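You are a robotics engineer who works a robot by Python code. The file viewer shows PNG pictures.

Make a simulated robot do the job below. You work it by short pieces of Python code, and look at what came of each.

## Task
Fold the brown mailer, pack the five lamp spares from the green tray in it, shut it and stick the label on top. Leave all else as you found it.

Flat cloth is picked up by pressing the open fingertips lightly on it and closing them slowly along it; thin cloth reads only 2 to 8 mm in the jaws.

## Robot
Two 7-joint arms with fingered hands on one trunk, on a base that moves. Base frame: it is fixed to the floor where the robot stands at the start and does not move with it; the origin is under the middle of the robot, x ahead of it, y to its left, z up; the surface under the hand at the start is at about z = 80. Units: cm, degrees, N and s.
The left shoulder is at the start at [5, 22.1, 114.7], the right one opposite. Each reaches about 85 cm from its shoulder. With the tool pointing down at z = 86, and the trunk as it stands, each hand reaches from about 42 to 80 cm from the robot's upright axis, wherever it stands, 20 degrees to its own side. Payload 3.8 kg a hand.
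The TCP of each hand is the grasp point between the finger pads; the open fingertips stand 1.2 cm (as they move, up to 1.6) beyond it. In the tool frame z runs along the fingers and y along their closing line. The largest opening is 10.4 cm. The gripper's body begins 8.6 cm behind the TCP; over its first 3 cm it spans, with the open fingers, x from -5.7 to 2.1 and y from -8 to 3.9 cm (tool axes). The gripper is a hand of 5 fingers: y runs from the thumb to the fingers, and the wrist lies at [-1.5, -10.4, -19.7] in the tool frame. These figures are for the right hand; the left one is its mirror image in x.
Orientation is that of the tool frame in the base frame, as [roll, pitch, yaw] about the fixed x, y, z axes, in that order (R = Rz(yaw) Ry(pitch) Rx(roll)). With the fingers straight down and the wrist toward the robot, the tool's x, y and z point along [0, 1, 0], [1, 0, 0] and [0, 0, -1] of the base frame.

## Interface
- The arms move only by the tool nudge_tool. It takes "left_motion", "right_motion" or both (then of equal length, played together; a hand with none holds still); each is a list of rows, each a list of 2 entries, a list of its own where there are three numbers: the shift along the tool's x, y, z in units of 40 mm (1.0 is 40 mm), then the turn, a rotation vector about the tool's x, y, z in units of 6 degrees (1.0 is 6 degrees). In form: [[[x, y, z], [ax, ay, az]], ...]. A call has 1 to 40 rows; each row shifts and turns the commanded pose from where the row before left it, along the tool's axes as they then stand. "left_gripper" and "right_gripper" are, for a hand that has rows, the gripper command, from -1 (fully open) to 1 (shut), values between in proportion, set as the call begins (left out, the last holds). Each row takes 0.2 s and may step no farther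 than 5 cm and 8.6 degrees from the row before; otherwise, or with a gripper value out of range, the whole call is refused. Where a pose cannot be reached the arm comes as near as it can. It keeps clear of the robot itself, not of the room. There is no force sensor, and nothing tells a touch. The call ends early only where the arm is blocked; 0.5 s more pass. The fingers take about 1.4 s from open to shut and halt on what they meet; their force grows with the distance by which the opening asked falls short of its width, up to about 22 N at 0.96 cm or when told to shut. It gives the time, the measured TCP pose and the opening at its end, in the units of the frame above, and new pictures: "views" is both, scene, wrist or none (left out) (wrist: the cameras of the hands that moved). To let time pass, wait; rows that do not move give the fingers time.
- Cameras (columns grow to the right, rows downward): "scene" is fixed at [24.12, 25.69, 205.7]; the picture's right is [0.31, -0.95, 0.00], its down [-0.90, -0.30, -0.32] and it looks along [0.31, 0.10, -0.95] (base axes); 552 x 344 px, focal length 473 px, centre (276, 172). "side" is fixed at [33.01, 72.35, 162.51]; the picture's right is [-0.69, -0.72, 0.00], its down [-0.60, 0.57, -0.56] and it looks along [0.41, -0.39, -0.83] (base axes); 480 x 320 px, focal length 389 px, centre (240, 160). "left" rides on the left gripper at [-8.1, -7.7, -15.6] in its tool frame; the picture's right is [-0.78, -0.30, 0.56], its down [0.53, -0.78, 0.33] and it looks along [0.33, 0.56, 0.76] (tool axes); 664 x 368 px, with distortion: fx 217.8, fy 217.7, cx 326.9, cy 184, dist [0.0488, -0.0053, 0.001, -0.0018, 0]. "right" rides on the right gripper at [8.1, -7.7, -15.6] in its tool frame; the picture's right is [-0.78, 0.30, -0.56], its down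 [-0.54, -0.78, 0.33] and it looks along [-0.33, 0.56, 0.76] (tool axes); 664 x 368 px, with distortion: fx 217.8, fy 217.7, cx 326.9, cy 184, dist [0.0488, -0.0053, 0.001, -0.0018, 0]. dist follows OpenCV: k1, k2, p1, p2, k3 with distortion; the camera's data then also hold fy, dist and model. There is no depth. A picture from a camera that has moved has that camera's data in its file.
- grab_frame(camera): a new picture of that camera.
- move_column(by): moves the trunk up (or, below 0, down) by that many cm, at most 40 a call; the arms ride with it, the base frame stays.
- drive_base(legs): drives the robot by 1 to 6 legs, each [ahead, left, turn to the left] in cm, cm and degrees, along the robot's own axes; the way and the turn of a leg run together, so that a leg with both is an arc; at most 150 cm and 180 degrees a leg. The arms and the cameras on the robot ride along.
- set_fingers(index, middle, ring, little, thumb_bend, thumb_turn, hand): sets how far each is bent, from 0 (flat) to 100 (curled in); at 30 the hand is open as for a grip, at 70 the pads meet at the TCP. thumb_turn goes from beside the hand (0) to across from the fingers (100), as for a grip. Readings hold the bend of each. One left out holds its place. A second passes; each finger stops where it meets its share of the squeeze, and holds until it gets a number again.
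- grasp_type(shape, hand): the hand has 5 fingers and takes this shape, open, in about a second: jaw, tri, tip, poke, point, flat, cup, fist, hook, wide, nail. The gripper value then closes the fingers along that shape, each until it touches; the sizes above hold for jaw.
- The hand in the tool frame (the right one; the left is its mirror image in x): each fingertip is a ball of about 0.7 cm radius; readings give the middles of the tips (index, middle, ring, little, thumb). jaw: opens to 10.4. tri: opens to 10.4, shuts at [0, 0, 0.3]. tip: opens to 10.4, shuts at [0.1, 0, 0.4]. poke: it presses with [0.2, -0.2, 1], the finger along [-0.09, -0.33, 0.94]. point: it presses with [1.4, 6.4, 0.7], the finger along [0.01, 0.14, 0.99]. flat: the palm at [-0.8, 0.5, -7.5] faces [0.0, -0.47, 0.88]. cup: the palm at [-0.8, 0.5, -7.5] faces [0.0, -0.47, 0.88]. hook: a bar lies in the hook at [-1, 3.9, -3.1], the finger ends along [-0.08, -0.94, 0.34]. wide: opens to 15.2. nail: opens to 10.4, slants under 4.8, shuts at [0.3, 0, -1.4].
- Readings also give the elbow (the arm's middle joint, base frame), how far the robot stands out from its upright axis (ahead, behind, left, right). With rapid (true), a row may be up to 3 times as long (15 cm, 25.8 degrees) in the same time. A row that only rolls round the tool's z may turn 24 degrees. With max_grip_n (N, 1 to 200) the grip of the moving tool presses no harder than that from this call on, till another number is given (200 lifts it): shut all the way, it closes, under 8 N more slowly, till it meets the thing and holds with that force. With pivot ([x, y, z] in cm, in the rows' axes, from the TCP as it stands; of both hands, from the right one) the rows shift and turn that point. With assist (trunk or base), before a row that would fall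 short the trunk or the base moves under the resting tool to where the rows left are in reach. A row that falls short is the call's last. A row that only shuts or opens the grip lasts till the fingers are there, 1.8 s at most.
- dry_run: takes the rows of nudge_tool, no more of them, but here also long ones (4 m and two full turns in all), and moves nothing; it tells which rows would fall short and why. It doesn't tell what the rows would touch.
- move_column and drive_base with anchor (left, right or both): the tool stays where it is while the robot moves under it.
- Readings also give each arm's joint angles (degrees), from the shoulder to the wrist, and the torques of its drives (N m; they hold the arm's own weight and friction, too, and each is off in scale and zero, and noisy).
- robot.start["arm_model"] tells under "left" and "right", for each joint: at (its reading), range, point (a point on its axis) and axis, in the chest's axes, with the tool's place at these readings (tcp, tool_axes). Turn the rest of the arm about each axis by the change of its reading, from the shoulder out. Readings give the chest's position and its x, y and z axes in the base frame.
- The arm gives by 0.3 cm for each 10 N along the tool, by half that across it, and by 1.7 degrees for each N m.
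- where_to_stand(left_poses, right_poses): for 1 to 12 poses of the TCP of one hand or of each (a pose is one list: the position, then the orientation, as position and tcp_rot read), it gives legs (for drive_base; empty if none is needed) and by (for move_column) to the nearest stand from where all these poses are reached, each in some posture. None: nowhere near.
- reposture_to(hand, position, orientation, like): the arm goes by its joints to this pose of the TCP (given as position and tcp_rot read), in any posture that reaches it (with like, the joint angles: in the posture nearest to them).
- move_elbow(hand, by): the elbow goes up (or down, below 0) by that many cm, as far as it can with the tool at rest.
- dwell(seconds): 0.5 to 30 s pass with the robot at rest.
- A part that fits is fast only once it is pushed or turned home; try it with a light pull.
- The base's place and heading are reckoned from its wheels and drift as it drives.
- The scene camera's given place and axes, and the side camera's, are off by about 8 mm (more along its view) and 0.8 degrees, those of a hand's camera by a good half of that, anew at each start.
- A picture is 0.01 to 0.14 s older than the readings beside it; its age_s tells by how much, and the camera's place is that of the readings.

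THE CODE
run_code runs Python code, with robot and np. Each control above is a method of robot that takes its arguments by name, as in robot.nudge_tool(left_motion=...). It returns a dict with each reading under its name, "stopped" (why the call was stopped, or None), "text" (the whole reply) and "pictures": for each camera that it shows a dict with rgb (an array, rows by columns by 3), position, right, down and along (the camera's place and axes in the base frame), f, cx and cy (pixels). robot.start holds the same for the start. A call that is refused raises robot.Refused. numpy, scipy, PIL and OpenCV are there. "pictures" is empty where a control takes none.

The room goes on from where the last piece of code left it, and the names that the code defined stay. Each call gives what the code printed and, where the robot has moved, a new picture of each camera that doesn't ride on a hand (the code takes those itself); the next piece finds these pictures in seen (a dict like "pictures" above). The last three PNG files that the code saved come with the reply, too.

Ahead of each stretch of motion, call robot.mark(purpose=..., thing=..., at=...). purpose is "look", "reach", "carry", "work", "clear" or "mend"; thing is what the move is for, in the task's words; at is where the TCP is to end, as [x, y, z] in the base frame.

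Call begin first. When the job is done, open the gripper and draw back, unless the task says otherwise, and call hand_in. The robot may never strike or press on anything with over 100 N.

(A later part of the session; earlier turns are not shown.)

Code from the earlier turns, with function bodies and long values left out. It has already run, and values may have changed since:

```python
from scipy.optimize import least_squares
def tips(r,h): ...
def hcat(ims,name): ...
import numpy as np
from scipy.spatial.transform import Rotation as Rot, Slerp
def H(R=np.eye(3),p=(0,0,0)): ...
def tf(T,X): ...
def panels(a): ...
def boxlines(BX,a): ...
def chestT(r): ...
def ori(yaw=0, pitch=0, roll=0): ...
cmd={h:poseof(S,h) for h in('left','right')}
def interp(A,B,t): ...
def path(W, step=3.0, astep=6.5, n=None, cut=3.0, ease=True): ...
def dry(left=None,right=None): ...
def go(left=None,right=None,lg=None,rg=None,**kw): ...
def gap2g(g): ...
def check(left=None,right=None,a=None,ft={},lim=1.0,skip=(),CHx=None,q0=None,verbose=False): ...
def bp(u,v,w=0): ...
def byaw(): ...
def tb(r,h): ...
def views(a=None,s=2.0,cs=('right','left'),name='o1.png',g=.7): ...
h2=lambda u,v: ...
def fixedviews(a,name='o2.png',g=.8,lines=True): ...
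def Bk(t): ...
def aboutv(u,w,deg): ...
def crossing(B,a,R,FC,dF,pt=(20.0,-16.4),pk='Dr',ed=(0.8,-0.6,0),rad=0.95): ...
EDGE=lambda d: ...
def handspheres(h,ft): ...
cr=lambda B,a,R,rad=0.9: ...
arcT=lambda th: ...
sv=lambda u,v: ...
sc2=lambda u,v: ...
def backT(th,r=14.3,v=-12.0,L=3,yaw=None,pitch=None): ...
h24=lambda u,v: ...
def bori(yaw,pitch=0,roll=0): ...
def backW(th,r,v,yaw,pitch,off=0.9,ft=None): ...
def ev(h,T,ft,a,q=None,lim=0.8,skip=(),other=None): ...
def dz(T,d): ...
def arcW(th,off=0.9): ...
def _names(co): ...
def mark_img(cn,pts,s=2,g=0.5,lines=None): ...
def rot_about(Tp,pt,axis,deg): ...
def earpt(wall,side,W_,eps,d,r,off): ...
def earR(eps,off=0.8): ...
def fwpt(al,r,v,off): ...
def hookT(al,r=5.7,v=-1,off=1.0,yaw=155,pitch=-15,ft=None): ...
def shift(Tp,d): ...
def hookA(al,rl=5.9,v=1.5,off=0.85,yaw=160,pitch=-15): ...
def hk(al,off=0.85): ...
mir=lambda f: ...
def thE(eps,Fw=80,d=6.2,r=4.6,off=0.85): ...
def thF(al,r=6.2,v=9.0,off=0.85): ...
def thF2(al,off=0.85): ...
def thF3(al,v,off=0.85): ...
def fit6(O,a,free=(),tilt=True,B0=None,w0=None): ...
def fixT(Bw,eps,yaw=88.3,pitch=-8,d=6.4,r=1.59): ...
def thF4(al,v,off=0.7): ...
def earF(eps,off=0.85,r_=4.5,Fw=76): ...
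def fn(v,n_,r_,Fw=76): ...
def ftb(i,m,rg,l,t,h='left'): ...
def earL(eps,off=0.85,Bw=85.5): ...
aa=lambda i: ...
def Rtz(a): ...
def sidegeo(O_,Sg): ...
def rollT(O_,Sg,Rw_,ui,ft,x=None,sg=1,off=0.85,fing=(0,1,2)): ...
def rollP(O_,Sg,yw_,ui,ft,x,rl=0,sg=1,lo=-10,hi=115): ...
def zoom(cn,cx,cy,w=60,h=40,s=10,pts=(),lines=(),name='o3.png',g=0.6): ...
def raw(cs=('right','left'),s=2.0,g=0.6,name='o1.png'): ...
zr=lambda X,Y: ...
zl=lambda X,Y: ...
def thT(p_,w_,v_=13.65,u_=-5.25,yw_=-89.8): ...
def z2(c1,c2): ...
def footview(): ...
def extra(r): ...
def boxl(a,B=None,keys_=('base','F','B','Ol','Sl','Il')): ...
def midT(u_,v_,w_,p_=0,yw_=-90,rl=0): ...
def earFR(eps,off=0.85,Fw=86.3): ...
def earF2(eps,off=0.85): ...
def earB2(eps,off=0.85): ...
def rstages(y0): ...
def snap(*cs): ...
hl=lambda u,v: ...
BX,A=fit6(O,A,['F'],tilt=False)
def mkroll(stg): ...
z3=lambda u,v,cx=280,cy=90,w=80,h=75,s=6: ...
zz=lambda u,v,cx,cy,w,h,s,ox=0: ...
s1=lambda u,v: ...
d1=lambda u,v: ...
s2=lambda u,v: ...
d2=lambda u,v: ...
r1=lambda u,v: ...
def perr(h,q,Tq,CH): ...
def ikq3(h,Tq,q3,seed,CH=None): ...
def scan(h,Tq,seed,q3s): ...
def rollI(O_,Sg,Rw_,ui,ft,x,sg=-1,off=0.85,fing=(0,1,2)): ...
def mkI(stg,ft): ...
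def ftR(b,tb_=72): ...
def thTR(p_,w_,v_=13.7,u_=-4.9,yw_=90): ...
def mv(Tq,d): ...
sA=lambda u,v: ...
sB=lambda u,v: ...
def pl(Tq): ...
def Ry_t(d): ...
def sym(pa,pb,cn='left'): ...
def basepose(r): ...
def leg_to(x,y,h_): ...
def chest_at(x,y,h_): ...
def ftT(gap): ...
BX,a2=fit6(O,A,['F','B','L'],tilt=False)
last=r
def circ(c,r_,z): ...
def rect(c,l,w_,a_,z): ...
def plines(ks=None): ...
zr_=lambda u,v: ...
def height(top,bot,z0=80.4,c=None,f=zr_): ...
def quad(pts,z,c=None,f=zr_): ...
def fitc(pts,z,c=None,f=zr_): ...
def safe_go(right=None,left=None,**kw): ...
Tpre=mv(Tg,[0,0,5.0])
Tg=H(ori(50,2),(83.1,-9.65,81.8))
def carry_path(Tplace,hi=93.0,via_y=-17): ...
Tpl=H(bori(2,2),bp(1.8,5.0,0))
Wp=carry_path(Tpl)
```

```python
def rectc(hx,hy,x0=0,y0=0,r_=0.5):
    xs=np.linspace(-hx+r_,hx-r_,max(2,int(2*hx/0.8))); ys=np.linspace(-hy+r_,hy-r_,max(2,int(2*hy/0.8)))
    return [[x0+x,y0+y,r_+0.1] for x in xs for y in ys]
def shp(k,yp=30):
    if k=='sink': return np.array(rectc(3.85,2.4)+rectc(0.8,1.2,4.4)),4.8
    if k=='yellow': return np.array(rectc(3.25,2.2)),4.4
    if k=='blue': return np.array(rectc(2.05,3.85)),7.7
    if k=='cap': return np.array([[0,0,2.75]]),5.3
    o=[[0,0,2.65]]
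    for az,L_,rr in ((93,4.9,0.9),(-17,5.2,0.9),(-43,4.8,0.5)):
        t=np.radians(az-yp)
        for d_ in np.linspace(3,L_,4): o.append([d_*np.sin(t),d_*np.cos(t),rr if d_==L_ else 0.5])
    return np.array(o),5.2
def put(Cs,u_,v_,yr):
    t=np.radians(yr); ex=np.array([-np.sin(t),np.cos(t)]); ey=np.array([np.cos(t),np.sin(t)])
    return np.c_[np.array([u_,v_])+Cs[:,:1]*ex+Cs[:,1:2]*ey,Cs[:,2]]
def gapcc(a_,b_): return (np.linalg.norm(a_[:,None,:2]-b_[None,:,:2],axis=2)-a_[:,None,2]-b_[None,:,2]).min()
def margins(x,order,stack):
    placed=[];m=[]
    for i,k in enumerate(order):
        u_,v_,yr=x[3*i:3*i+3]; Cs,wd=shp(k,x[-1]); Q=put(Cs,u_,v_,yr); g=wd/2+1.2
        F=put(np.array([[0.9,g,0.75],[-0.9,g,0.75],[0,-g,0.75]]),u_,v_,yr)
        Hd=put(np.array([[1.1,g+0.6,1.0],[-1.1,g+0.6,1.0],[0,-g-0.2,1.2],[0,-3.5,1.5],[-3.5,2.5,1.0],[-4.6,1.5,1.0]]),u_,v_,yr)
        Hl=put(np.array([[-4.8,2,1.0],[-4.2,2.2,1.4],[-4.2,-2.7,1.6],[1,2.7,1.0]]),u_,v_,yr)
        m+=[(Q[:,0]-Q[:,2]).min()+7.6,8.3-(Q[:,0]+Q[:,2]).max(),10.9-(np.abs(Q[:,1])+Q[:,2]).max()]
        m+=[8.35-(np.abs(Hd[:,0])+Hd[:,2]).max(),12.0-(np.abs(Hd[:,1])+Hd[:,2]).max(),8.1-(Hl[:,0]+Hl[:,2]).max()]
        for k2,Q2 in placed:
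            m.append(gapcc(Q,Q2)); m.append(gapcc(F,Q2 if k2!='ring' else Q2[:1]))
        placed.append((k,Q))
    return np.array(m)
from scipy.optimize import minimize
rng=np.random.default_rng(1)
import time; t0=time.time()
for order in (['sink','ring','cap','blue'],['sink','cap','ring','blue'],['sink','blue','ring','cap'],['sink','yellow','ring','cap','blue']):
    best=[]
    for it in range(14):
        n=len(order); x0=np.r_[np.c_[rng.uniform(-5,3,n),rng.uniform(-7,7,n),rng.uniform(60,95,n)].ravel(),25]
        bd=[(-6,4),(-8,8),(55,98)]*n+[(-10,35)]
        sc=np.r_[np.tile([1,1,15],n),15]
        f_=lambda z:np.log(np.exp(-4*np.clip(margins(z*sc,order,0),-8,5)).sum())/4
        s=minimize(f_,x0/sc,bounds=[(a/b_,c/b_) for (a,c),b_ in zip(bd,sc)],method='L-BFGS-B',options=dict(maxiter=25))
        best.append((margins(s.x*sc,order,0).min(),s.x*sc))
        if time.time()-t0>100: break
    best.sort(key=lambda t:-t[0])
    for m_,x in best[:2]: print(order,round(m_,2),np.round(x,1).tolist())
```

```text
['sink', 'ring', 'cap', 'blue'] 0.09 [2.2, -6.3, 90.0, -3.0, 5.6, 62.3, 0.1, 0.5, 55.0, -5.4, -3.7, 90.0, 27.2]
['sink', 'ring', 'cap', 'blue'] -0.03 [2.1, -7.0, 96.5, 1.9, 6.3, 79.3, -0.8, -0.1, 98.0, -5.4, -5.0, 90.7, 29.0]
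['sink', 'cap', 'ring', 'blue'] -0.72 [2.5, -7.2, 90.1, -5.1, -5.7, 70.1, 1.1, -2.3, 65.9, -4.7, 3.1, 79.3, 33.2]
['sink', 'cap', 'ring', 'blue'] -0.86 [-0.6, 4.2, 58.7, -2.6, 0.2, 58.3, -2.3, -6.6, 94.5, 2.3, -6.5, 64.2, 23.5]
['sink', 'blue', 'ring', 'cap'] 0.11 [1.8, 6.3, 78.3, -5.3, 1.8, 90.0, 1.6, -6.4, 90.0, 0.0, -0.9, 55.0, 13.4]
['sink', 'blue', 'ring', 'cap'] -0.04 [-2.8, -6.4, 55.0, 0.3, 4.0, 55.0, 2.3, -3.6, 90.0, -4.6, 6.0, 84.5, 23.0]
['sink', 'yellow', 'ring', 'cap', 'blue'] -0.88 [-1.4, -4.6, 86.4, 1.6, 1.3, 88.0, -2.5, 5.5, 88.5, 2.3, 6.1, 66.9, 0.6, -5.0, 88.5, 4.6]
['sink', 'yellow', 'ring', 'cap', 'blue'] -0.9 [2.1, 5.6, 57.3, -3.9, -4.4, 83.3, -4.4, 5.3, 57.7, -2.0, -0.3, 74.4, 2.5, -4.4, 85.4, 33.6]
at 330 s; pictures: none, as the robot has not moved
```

```python
t0=time.time()
def search(order,bds,nit=12,tl=25):
    best=[]; t0=time.time(); n=len(order)
    for it in range(nit):
        bd=sum([bds[k] for k in order],[])+[(-10,35)]
        x0=np.array([rng.uniform(a,b) for a,b in bd]); sc=np.r_[np.tile([1,1,15],n),15]
        f_=lambda z:np.log(np.exp(-4*np.clip(margins(z*sc,order,0),-8,5)).sum())/4
        s=minimize(f_,x0/sc,bounds=[(a/b_,c/b_) for (a,c),b_ in zip(bd,sc)],method='L-BFGS-B',options=dict(maxiter=30))
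        best.append((margins(s.x*sc,order,0).min(),s.x*sc))
        if time.time()-t0>tl: break
    best.sort(key=lambda t:-t[0])
    for m_,x in best[:3]: print(order,round(m_,2),np.round(x,1).tolist())
gen=[(-6,4),(-8,8),(45,98)]
bds=dict(sink=[(-4,4),(3,8),(-5,40)],ring=gen,cap=gen,blue=gen)
for order in (['sink','ring','cap','blue'],['sink','cap','ring','blue'],['sink','blue','ring','cap'],['sink','blue','cap','ring']):
    search(order,bds,20,20)
```

```text
['sink', 'ring', 'cap', 'blue'] -0.15 [-3.2, 6.0, 40.0, -2.2, -6.9, 98.0, 2.4, -4.4, 90.6, 2.0, 2.3, 45.0, -10.0]
['sink', 'ring', 'cap', 'blue'] -0.87 [3.0, 6.0, 14.1, -2.2, 1.7, 95.6, -4.7, 6.3, 65.4, 1.9, 1.9, 98.0, -1.6]
['sink', 'ring', 'cap', 'blue'] -0.89 [-2.0, 5.4, 24.2, 2.9, 5.0, 49.7, -5.7, 3.1, 79.5, 2.2, -5.5, 89.6, 5.9]
['sink', 'cap', 'ring', 'blue'] 0.35 [1.8, 5.6, 40.0, -4.4, -5.6, 77.0, -4.1, 0.6, 47.7, 1.5, -5.8, 60.0, 35.0]
['sink', 'cap', 'ring', 'blue'] -0.72 [1.3, 4.4, 4.9, 2.3, -7.6, 45.2, -4.7, -1.4, 57.8, -2.0, -5.7, 60.9, 35.0]
['sink', 'cap', 'ring', 'blue'] -0.77 [3.1, 4.3, 30.7, -5.2, 0.8, 60.7, -2.9, 7.0, 82.9, -1.6, -6.3, 58.7, 27.7]
['sink', 'blue', 'ring', 'cap'] 0.59 [1.9, 4.0, -0.3, -4.1, 4.5, 89.9, 1.4, -7.1, 45.0, -4.1, -4.8, 59.9, 24.9]
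['sink', 'blue', 'ring', 'cap'] 0.41 [2.6, 3.8, 20.4, -4.7, -2.6, 85.8, 0.3, -6.3, 98.0, -4.3, 6.0, 61.0, -10.0]
['sink', 'blue', 'ring', 'cap'] -0.78 [0.8, 6.2, 37.4, 1.9, -4.0, 46.0, -3.7, -8.0, 45.8, -2.1, -1.3, 49.7, 33.7]
['sink', 'blue', 'cap', 'ring'] 0.17 [-3.2, 5.1, -5.0, -4.7, -5.1, 89.9, 2.1, 3.4, 90.0, 1.1, -5.3, 57.6, 35.0]
['sink', 'blue', 'cap', 'ring'] -0.81 [-0.3, 6.1, 39.9, -4.3, -5.3, 85.7, 1.0, -6.2, 60.5, -3.8, 2.1, 45.0, 34.8]
['sink', 'blue', 'cap', 'ring'] -0.93 [2.5, 6.8, 40.0, 2.5, -5.8, 52.3, 2.4, 0.4, 97.9, -2.2, -5.1, 47.5, 24.7]
at 330 s; pictures: none, as the robot has not moved
```

```python
from scipy.spatial import cKDTree
from matplotlib.path import Path as _P
```

```text
Traceback (most recent call last):
  File "code232", line 3, in <module>
    from matplotlib.path import Path as _P
ModuleNotFoundError: No module named 'matplotlib'
at 330 s; pictures: none, as the robot has not moved
```

```python
from scipy.spatial import cKDTree
def cloud(a,B_=None,keys_=None,ds=0.7):
    B_=BX if B_ is None else B_; out=[]
    for k,(Tk,Pk) in panels(a).items():
        if keys_ is not None and k not in keys_: continue
        Pk=np.array(Pk); c=Pk.mean(0)
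        for i in range(len(Pk)):
            p0,p1=Pk[i],Pk[(i+1)%len(Pk)]; n1=max(2,int(max(np.linalg.norm(p0-c),np.linalg.norm(p1-c))/ds)+1)
            for s in np.linspace(0,1,n1):
                q0,q1=c+(p0-c)*s,c+(p1-c)*s; out.append(np.linspace(q0,q1,max(2,int(np.linalg.norm(q1-q0)/ds)+1)))
    return tf(B_,np.vstack(out))
def ori3(y,p_,l): return ori(y,p_)@Ry_t(l)
def shoulder(h='right'):
    return tf(chestT(last),np.array([3.97,-22.12 if h=='right' else 22.12,0.02]))
def optpath(Ta,Tb,mids,spheres,tree,h='right',dmin=31.0,marg=1.3,zmin=None,N=26,ya=None,yb=None):
    """mids: list of [x,y,z,yaw,pitch,lean]; ya,yb: the same for the two ends"""
    from scipy.interpolate import CubicSpline
    sh=shoulder(h); wr=np.array([-1.5 if h=='right' else 1.5,-10.4,-19.7]); m=len(mids); ts=np.linspace(0,1,m+2); tt=np.linspace(0,1,N)
    sc=np.array([1,1,1,3,3,3.])
    def curve(x): return CubicSpline(ts,np.vstack([ya,x.reshape(m,6)*sc,yb]),bc_type='natural')(tt)
    def res(x):
        Y=curve(x); Rs=np.array([ori3(*y[3:]) for y in Y]); o=[]
        Wp_=Y[:,:3]+Rs@wr; o+=list(6*np.clip(dmin-np.linalg.norm(Wp_-sh,axis=1),0,None))
        X=Y[:,None,:3]+np.einsum('nij,kj->nki',Rs,spheres[:,:3]); d=tree.query(X.reshape(-1,3))[0].reshape(N,-1)-spheres[:,3]
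        o+=list(6*np.clip(marg-d.min(1),0,None)); 
        if zmin is not None: o+=list(4*np.clip(zmin-(X[:,:,2]-spheres[:,3]).min(1),0,None))
        dY=np.diff(Y,axis=0)*[1,1,1,0.45,0.45,0.6]; o+=list(0.5*dY.ravel()); o+=list(0.8*np.diff(dY,axis=0).ravel())
        return np.array(o)
    s=least_squares(res,(np.array(mids,float)/sc).ravel(),diff_step=None,x_scale=1.0,max_nfev=40)
    Y=curve(s.x); r_=res(s.x); print('viol wrist %.2f clear %.2f'%(r_[:N].max()/6,r_[N:2*N].max()/6)); print(np.round(s.x.reshape(m,6)*sc,0).tolist())
    return [H(ori3(*y[3:]),y[:3]) for y in Y]
def partsph(k,yp=25):
    Cs,wd=shp(k,yp); return np.c_[Cs[:,0],Cs[:,1],np.full(len(Cs),0.7),np.maximum(Cs[:,2],0.7)] if k not in('cap',) else np.array([[2*np.cos(t),2*np.sin(t),0.7,0.8] for t in np.linspace(0,6.3,8)])
TREE=cKDTree(cloud(A))
print(shoulder())
hs_,_=handspheres('right',np.array(last['right_fingertips']))
SPH=np.vstack([hs_,partsph('sink')[::3]])
pa=[83.1,-9.65,85.5,50,2,0]; Xp=bp(2.0,4.2,0); pb=[Xp[0]-0.3,Xp[1],88.5,byaw()+5,2,0]
t0=time.time()
Wc=optpath(None,None,[[74,-11,89,75,12,0],[63,-9,91,92,25,0],[58,1,91,80,18,0],[59,11,91,40,6,0]],SPH,TREE,ya=pa,yb=pb,zmin=83.5)
print(time.time()-t0)
```

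```text
[ 34.1  -20.02 115.09]
viol wrist 0.00 clear 2.31
[[82.0, -3.0, 89.0, 46.0, -1.0, 4.0], [77.0, 1.0, 89.0, 45.0, 5.0, 6.0], [75.0, -5.0, 89.0, 49.0, 10.0, 8.0], [60.0, 8.0, 87.0, 36.0, -12.0, 8.0]]
17.3219473361969
at 330 s; pictures: none, as the robot has not moved
```

```python
def optpath(mids,spheres,tree,ya,yb,rad=None,h='right',dmin=30.8,marg=1.3,zmin=None,N=32,nf=30):
    from scipy.interpolate import CubicSpline
    sh=shoulder(h); wr=np.array([-1.5 if h=='right' else 1.5,-10.4,-19.7]); m=len(mids); ts=np.linspace(0,1,m+2); tt=np.linspace(0,1,N)
    sc=np.array([1,1,1,3,3,3.]); rad=np.array([3.5,3,3,40,30,30.]) if rad is None else np.array(rad,float)
    def curve(x): return CubicSpline(ts,np.vstack([ya,x.reshape(m,6)*sc,yb]),bc_type='natural')(tt)
    B0=ori(0,0)
    def Rs_(Y):
        return (Rot.from_euler('z',Y[:,3:4],degrees=True)*Rot.from_euler('y',-Y[:,4:5],degrees=True)*Rot.from_matrix(B0)*Rot.from_euler('y',Y[:,5:6],degrees=True)).as_matrix()
    def res(x):
        Y=curve(x); Rs=Rs_(Y); o=[]
        Wp_=Y[:,:3]+Rs@wr; o+=list(15*np.clip(dmin-np.linalg.norm(Wp_-sh,axis=1),0,None))
        X=Y[:,None,:3]+np.einsum('nij,kj->nki',Rs,spheres[:,:3]); d=np.minimum(tree.query(X.reshape(-1,3),distance_upper_bound=9)[0],9).reshape(N,-1)-spheres[:,3]
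        o+=list(15*np.clip(marg-d.min(1),0,None))
        if zmin is not None: o+=list(8*np.clip(zmin-(X[:,:,2]-spheres[:,3]).min(1),0,None))
        dY=np.diff(Y,axis=0)*[1,1,1,0.45,0.45,0.6]; o+=list(0.5*dY.ravel()); o+=list(1.5*np.diff(dY,axis=0).ravel())
        return np.array(o)
    M=np.array(mids,float)
    s=least_squares(res,(M/sc).ravel(),bounds=(((M-rad)/sc).ravel(),((M+rad)/sc).ravel()),max_nfev=nf)
    Y=curve(s.x); r_=res(s.x); print('viol wrist %.2f clear %.2f'%(r_[:N].max()/15,r_[N:2*N].max()/15)); print(np.round(s.x.reshape(m,6)*sc,0).tolist())
    assert np.allclose(Rs_(Y[5:6])[0],ori3(*Y[5,3:]),atol=1e-6)
    return [H(R_,y[:3]) for R_,y in zip(Rs_(Y),Y)]
t0=time.time()
Wc=optpath([[74,-12,89,75,12,0],[63.5,-9,91,92,25,0],[58,1,91,80,18,0],[59,11,91,40,6,0]],SPH,TREE,pa,pb,zmin=83.5)
print(time.time()-t0)
```

```text
viol wrist 0.06 clear 0.15
[[73.0, -9.0, 89.0, 70.0, 9.0, 2.0], [62.0, -7.0, 91.0, 88.0, 14.0, 5.0], [58.0, 1.0, 90.0, 93.0, 12.0, 7.0], [60.0, 12.0, 92.0, 58.0, 3.0, 9.0]]
14.482644081115723
at 330 s; pictures: none, as the robot has not moved
```

```python
def resamp(W,step=4.0,astep=7.8):
    d=np.r_[0,np.cumsum([max(np.linalg.norm(b[:3,3]-a[:3,3])/step,np.degrees(Rot.from_matrix(a[:3,:3].T@b[:3,:3]).magnitude())/astep) for a,b in zip(W[:-1],W[1:])])]
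    n=int(np.ceil(d[-1])); tt=np.linspace(0,d[-1],n+1)[1:]; out=[]
    for t in tt:
        i=min(np.searchsorted(d,t,side='right')-1,len(W)-2); out.append(interp(W[i],W[i+1],min(1,(t-d[i])/max(d[i+1]-d[i],1e-9))))
    return out
T0=cmd['right'].copy()
Wp=[mv(T0,[0,0,1.0]),mv(T0,[0,0,3.0])]+resamp([mv(T0,[0,0,3.0])]+Wc[1:])
Tpl=H(bori(5,2),bp(2.0,4.2,0)); Tpl[2,3]=81.75
print(len(Wp)); t_=dry(right=Wp+[interp(Wp[-1],Tpl,0.5),Tpl]); print(t_[:300])
check(right=Wp,a=A,ft={'right':np.array(last['right_fingertips'])},lim=2.0,skip=('items','base','table','tray'))
if t_.startswith('every'):
    robot.mark(purpose='carry',thing='heat sink (lamp spare)',at=list(np.round(Tpl[:3,3],1)))
    r=go(right=Wp)
    snap('right','left','scene','side'); views(A); fixedviews(A)
```

```text
23
every row is in reach
right fingertips at the last pose, as now bent (base frame): [[65.9, 22.1, 81.4], [65.9, 20.4, 81.4], [62.2, 18.7, 87.7], [62.1, 17.6, 88.3], [59.9, 21.2, 81.3]]
rows 23 ik err {'left': np.float64(0.0), 'right': np.float64(0.0)} end q {'left': [28, 64, -5, 99, 125, -92, -69], 'right': [93, 14, -97, 102, 48, -98, 113]}
  r L/middle 1.08@22; r Dr/palm 1.12@10; r L/palm 1.34@16; r L/little 1.41@15; r L/index 1.51@22; r Dr/little 1.54@8
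>> None ["right joints allow a turn about the tool's z of: [80.0, -250.0]"]
left [46.26, 41.05, 98.89] [157.9, 0.0, 24.4] off [ 0.    0.   -0.04] 0.0 gap 10.43 q [28, 61, -3, 99, 123, -94, -67]
right [62.73, 21.25, 88.54] [178.0, -0.1, 91.1] off [0.13 0.01 0.04] 0.2 gap 4.41 q [105, 11, -108, 102, 58, -90, 119]
at 335 s; pictures: scene, side, o1.png, o2.png
```

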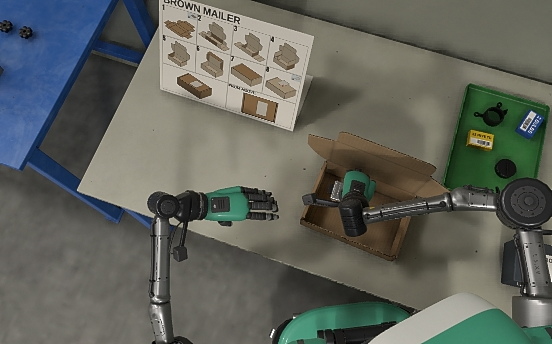

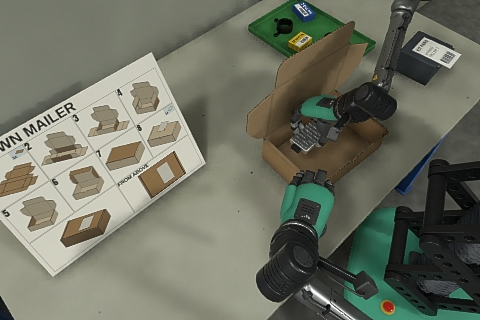

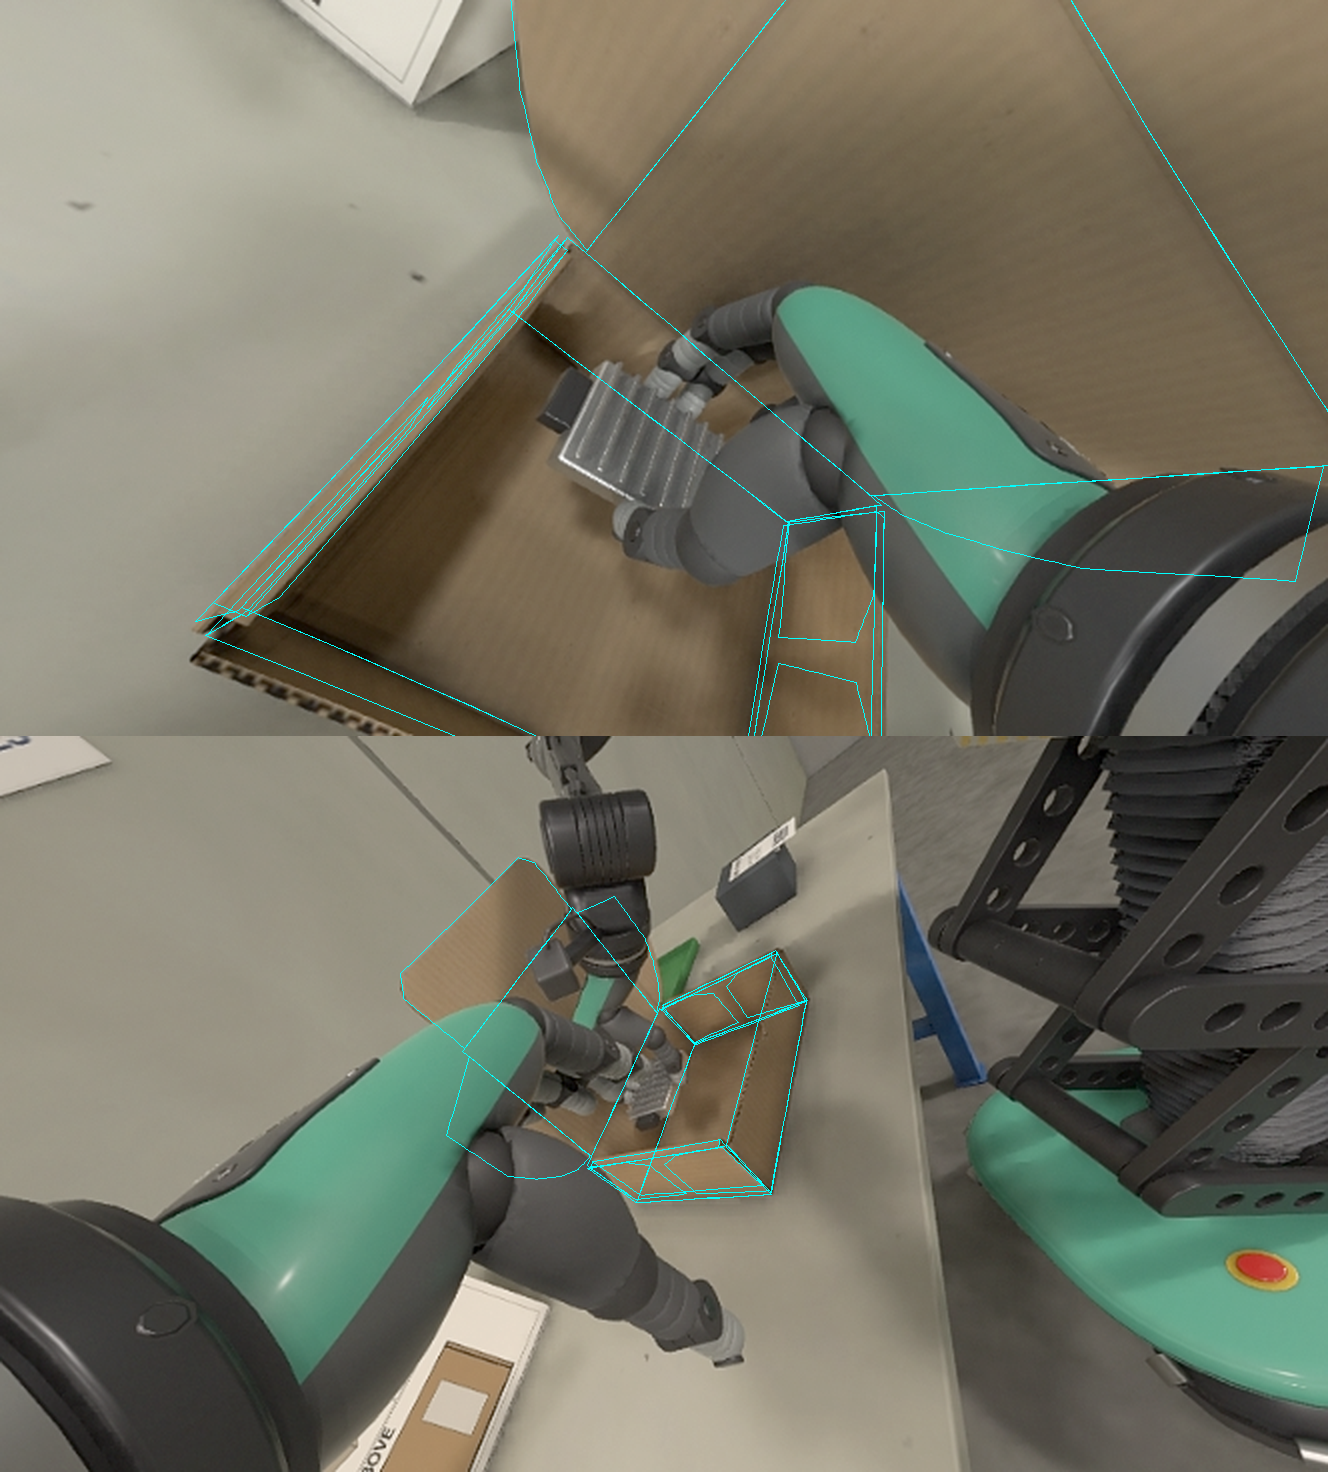

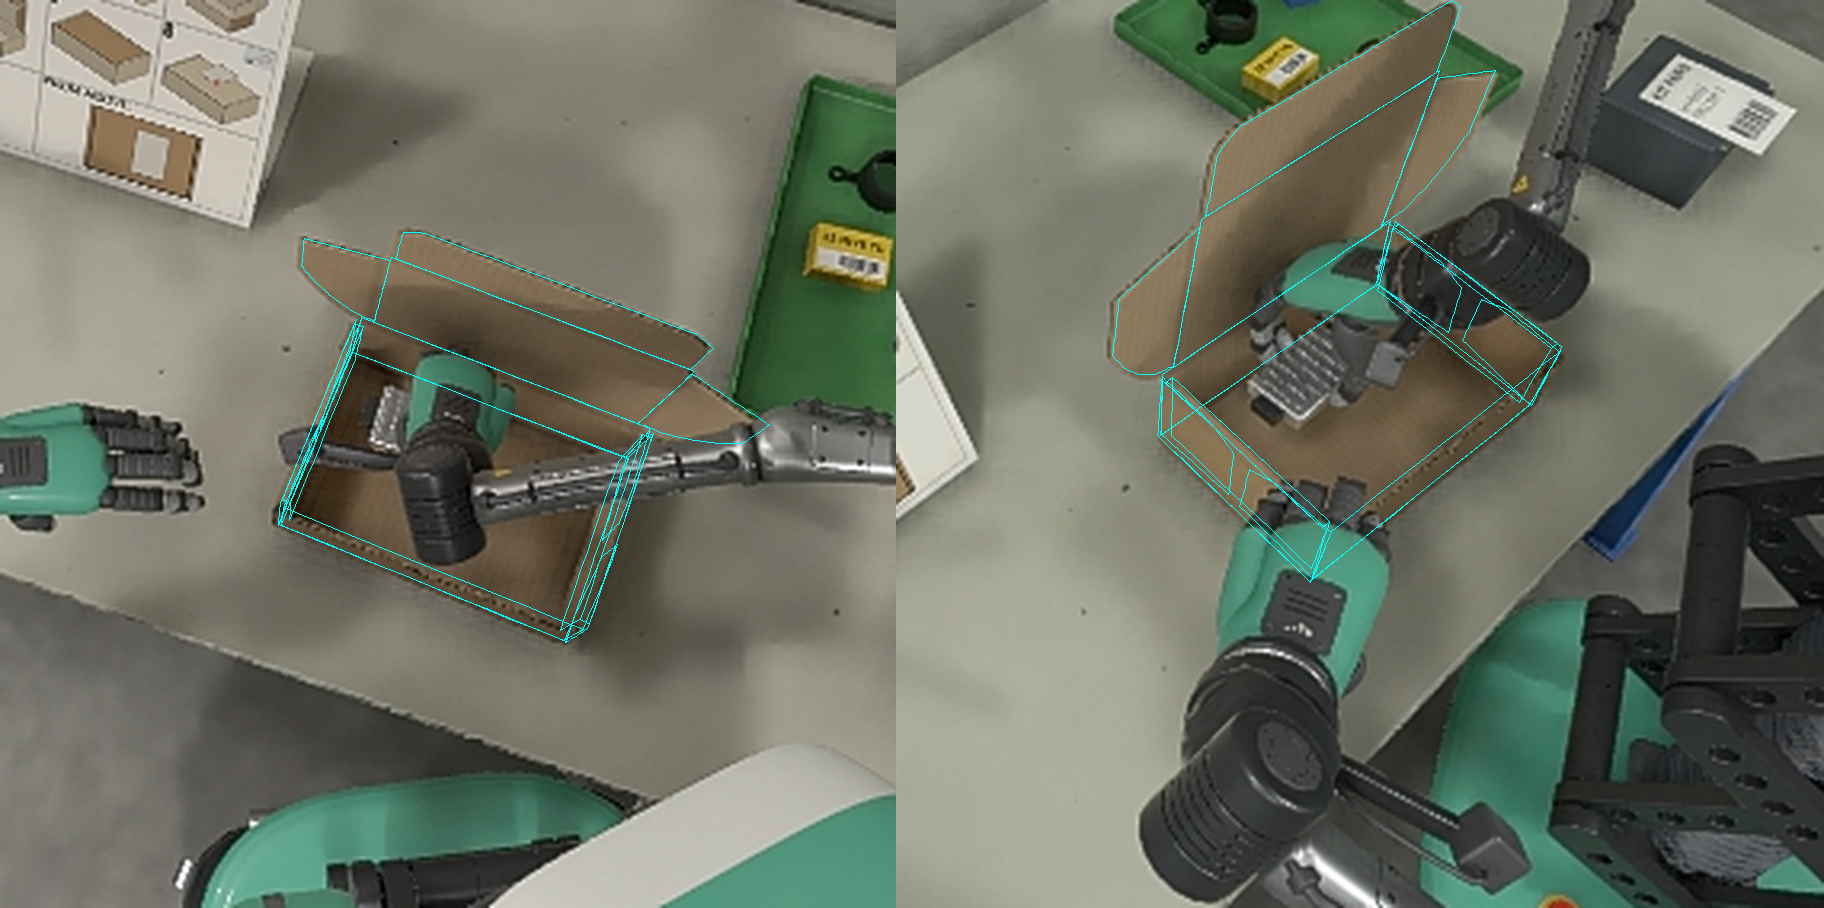

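```python
Tpl[2,3]=81.7
r=go(right=[interp(cmd['right'],Tpl,s) for s in (0.35,0.68,0.9,1.0)])
robot.mark(purpose='clear',thing='heat sink (lamp spare)',at=list(np.round(mv(Tpl,[0,0,7])[:3,3],1)))
r=go(right=[Tpl],rg=gap2g(5.9))
snap('right'); raw(('right',))
print(tb(r,'right'))
```

```text
>> None ["right joints allow a turn about the tool's z of: [80.0, -80.0]"]
left [46.29, 41.06, 98.94] [157.9, 0.0, 24.4] off [0.03 0.01 0.01] 0.0 gap 10.43 q [28, 61, -2, 99, 123, -94, -67]
right [62.98, 21.15, 81.73] [178.0, 0.0, 91.1] off [ 0.08 -0.09  0.03] 0.1 gap 4.41 q [99, 9, -114, 98, 52, -85, 122]
>> None ["right joints allow a turn about the tool's z of: [80.0, -80.0]"]
left [46.28, 41.06, 98.92] [157.9, 0.0, 24.4] off [ 0.02  0.01 -0.01] 0.0 gap 10.43 q [28, 61, -2, 99, 123, -94, -67]
right [62.96, 21.17, 81.68] [178.0, 0.0, 91.1] off [ 0.06 -0.07 -0.02] 0.1 gap 6.0 q [99, 9, -114, 98, 52, -85, 122]
[[ 5.57  5.39  1.19]
 [ 6.03  3.58  1.21]
 [ 1.25  1.53  7.25]
 [ 1.4   0.3   7.75]
 [-1.67  3.86  1.07]]
at 338 s; pictures: scene, side, o1.png
```

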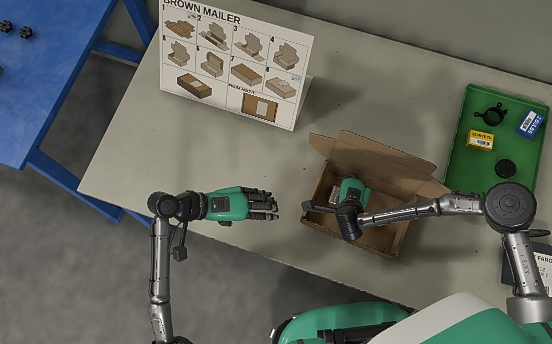

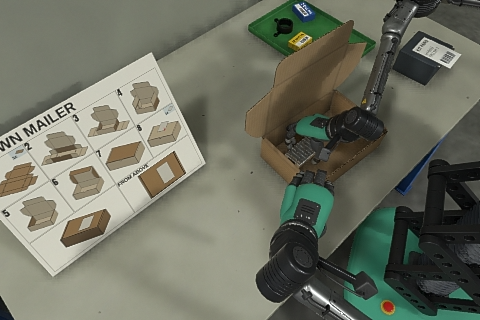

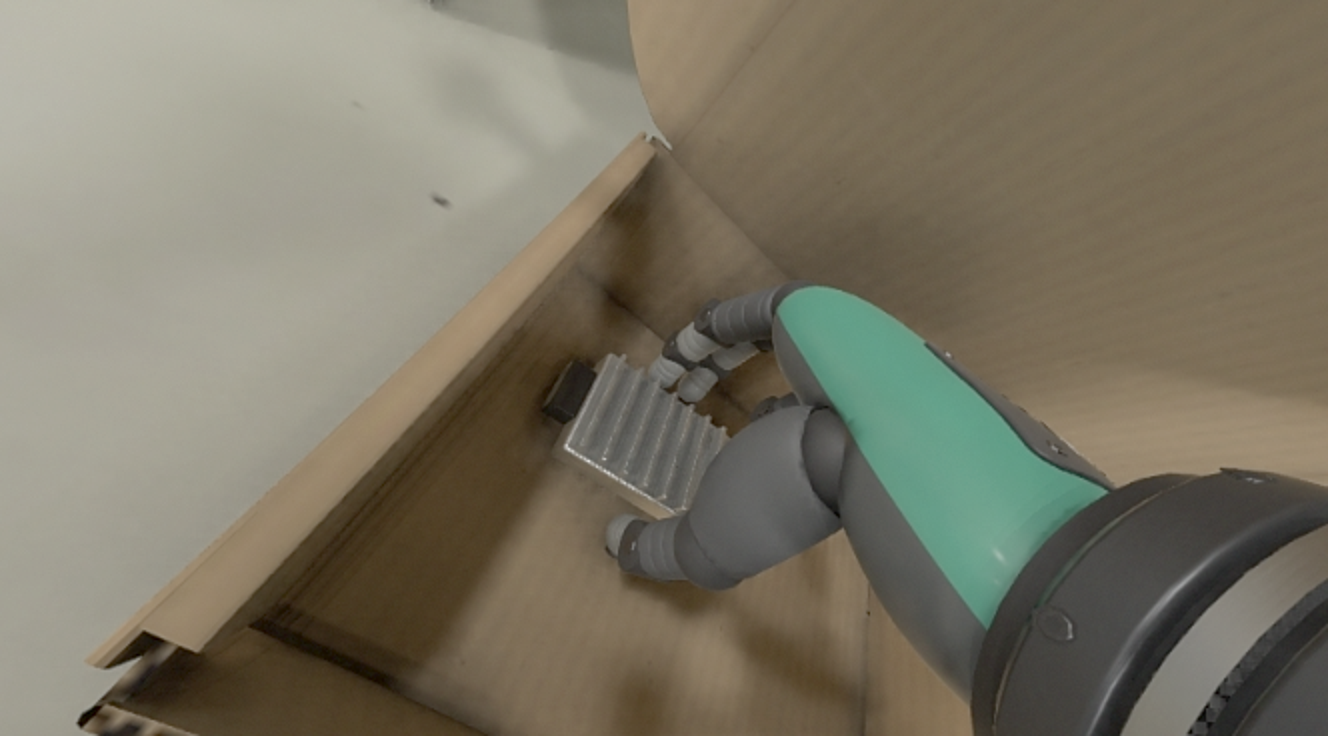

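```python
hs_,_=handspheres('right',ftT(6.5))
pY=[91.95,-10.4,87.3,93,0,-10]
T0=cmd['right'].copy(); Xp=T0[:3,3]
pb2=[Xp[0]-0.6,Xp[1],88.0,byaw()+8,2,0]
Wc=optpath([[60,12,92,55,3,5],[57.5,1,90.5,90,12,3],[62,-7,91,90,14,0],[77,-11,90,92,6,-5]],hs_,TREE,pb2,pY,zmin=84.5,marg=1.5)
up=[mv(T0,[-0.1,0,1.2]),mv(T0,[-0.4,0,3.6])]
Wp=up+resamp([up[-1]]+Wc); Wp=Wp[:-1]+[interp(Wp[-2],Wp[-1],0.65),Wp[-1]]
TgY=H(ori3(93,0,-10),(91.95,-10.4,82.0))
print(len(Wp)); t_=dry(right=Wp+[TgY]); print(t_[:300])
check(right=Wp,a=A,ft={'right':ftT(6.5)},lim=2.0,skip=('items','base','table','tray'))
if t_.startswith('every'):
    r=go(right=Wp[:7])
    robot.mark(purpose='reach',thing='yellow box (lamp spare)',at=list(np.round(TgY[:3,3],1)))
    r=go(right=Wp[7:],rg=gap2g(8.0))
    snap('right','left','scene','side'); zoom('right',320,225,110,85,6,lines=plines(['yellow','ring','blue','cap']),pts=tips(last,'right')[[0,1,4]],g=0.7); fixedviews(A)
```

```text
viol wrist 0.01 clear 0.61
[[58.0, 14.0, 91.0, 56.0, 2.0, 11.0], [57.0, 2.0, 90.0, 89.0, 8.0, 12.0], [62.0, -7.0, 90.0, 96.0, 13.0, 4.0], [76.0, -10.0, 89.0, 95.0, 8.0, -4.0]]
26
every row is in reach
right fingertips at the last pose, as now bent (base frame): [[91.1, -6.8, 81.4], [92.8, -6.4, 81.7], [93.6, -11.1, 88.0], [94.7, -11.0, 88.7], [92.3, -14.2, 81.6]]
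rows 26 ik err {'left': np.float64(0.0), 'right': np.float64(0.0)} end q {'left': [28, 64, -5, 99, 125, -92, -68], 'right': [93, 57, -97, 59, 128, -59, -82]}
  r B/middle 0.54@0; r L/middle 0.80@1; r B/index 1.24@0; r Dr/palm 1.34@13; r Dr/middle 1.39@17; r Dr/little 1.43@15; r L/index 1.51@1; r Sr/thumb_tip 1.51@11; r Ir/thumb_tip 1.51@11; r Or/middle_tip 1.62@14; r Sr/middle_tip 1.62@14; r Or/thumb_tip 1.70@12; r B/middle_tip 1.81@0; r Ir/middle_tip 1.93@14; r B/index_tip 1.97@0
>> None ["right joints allow a turn about the tool's z of: [100.0, -50.0]"]
left [46.28, 41.06, 98.92] [157.9, 0.0, 24.4] off [ 0.02  0.01 -0.01] 0.0 gap 10.43 q [28, 61, -2, 99, 123, -94, -67]
right [59.8, 17.48, 89.91] [177.9, -7.0, 125.8] off [ 0.03  0.01 -0.07] 0.4 gap 5.88 q [110, 34, -111, 125, 48, -64, 97]
>> None ["right joints allow a turn about the tool's z of: [40.0, -30.0]"]
left [46.32, 41.06, 98.92] [157.9, 0.0, 24.4] off [ 0.06  0.01 -0.01] 0.0 gap 10.43 q [28, 61, -2, 99, 123, -94, -67]
right [92.02, -10.2, 87.14] [179.7, 9.6, -176.9] off [ 0.07  0.2  -0.16] 0.5 gap 7.91 q [102, 55, -113, 58, 140, -56, -87]
at 344 s; pictures: scene, side, o3.png, o2.png
```

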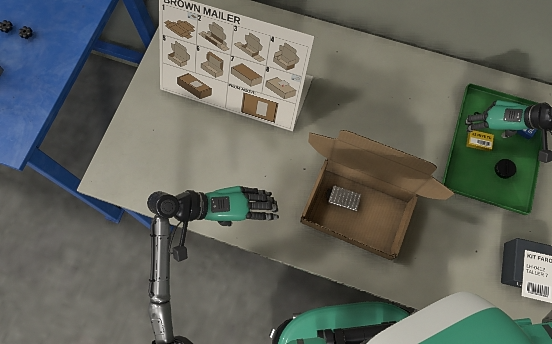

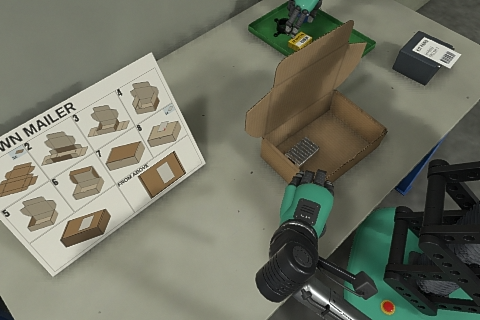

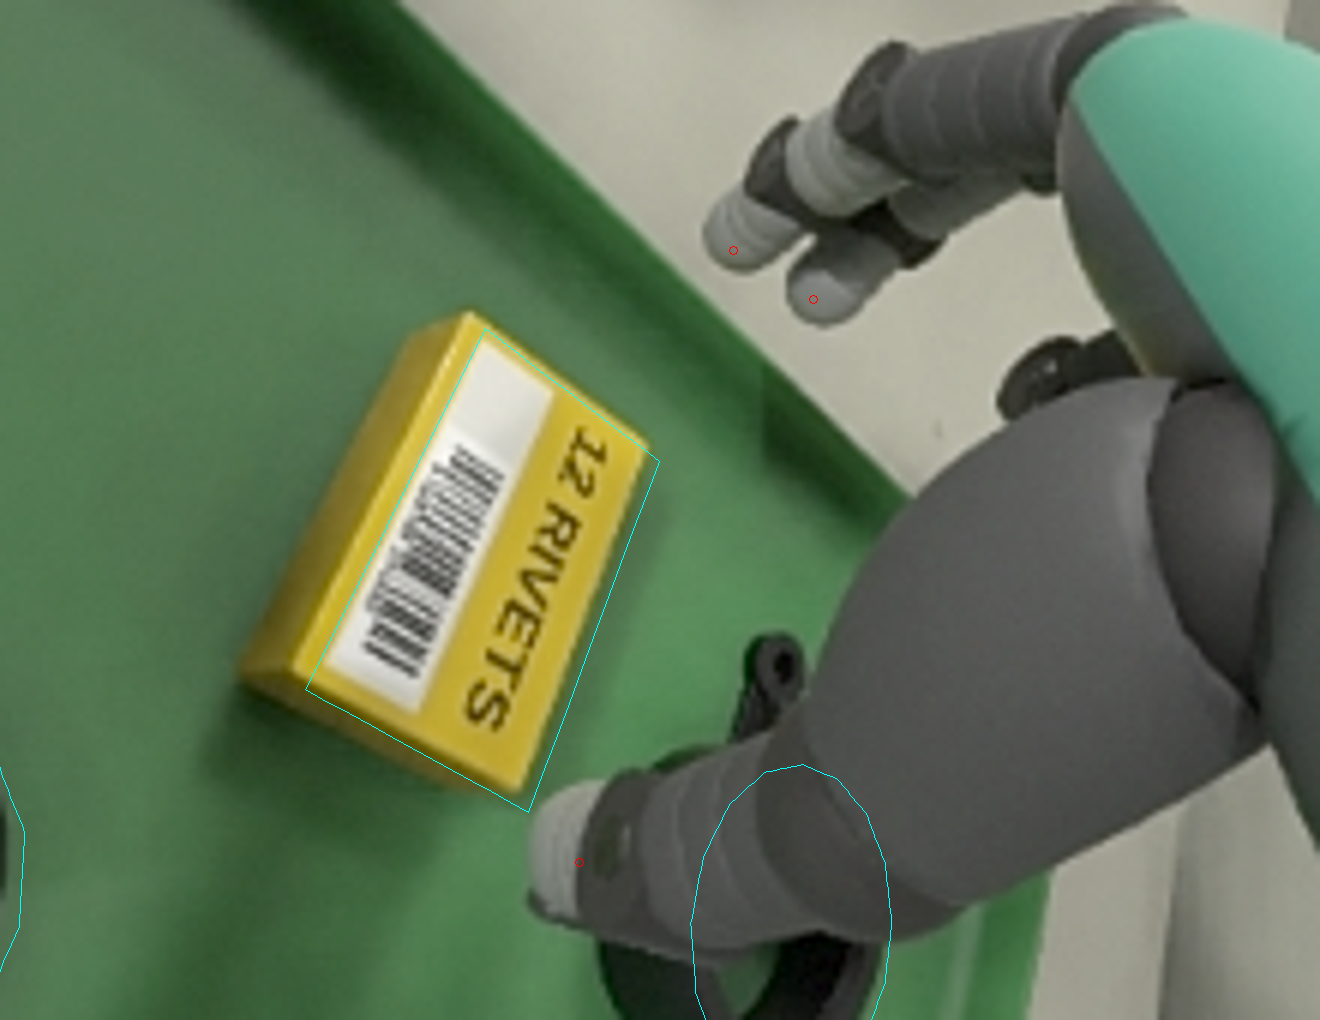

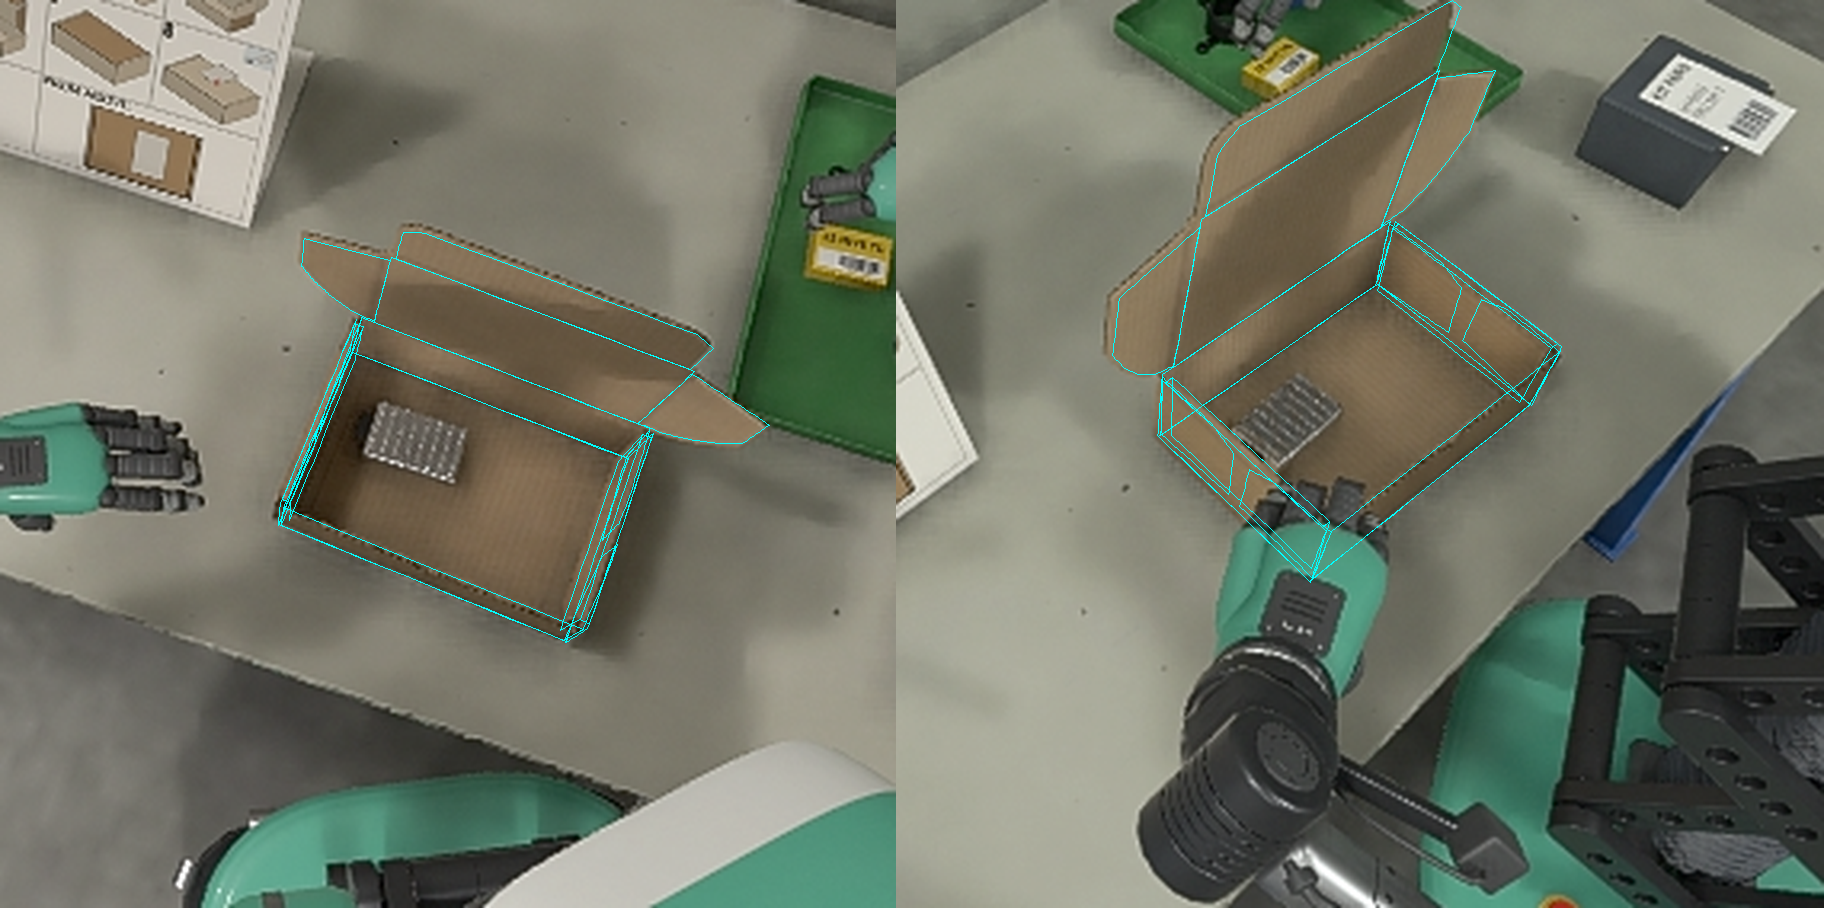

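```python
TgY=H(ori3(93,0,-10),(91.75,-10.5,82.05))
r=go(right=[interp(cmd['right'],TgY,s) for s in (0.35,0.7,0.92,1.0)])
r=go(right=[TgY],rg=1,max_grip_n=10)
print(last['right_fingertips'],last['right_finger_gap'])
snap('right','left','scene','side'); zoom('right',320,225,110,85,5,lines=plines(['yellow']),g=0.7)
# the sink's place in the box
I1=zoom('scene',345,198,30,25,14,name=None,lines=[rect(bp(2.0,4.2,0),7.7,4.8,byaw()+95,82.1)]); I2=zoom('left',335,175,30,25,14,name=None,lines=[rect(bp(2.0,4.2,0),7.7,4.8,byaw()+95,82.1)]+boxlines(BX,A)); hcat([I1,I2],'o2.png')
```

```text
>> None ["right joints allow a turn about the tool's z of: [40.0, -30.0]"]
left [46.3, 41.04, 98.93] [157.9, 0.0, 24.4] off [ 0.04 -0.01  0.  ] 0.0 gap 10.43 q [28, 61, -2, 99, 123, -94, -67]
right [91.93, -10.36, 81.96] [-179.9, 9.8, -176.8] off [ 0.18  0.14 -0.09] 0.3 gap 7.91 q [94, 53, -110, 54, 142, -53, -91]
>> None ["right joints allow a turn about the tool's z of: [40.0, -30.0]"]
left [46.3, 41.05, 98.93] [157.9, 0.0, 24.4] off [0.04 0.   0.  ] 0.0 gap 10.43 q [28, 61, -2, 99, 123, -94, -67]
right [91.91, -10.39, 81.97] [-179.9, 9.8, -176.8] off [ 0.16  0.11 -0.08] 0.3 gap 6.03 q [94, 53, -110, 54, 142, -53, -91]
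[[0.89, 3.61, 0.42], [-0.85, 3.63, 0.4], [-2.47, -0.66, -5.77], [-3.61, -0.89, -6.29], [-0.01, -3.93, 0.25]] 6.03
at 346 s; pictures: scene, side, o3.png, o2.png
```

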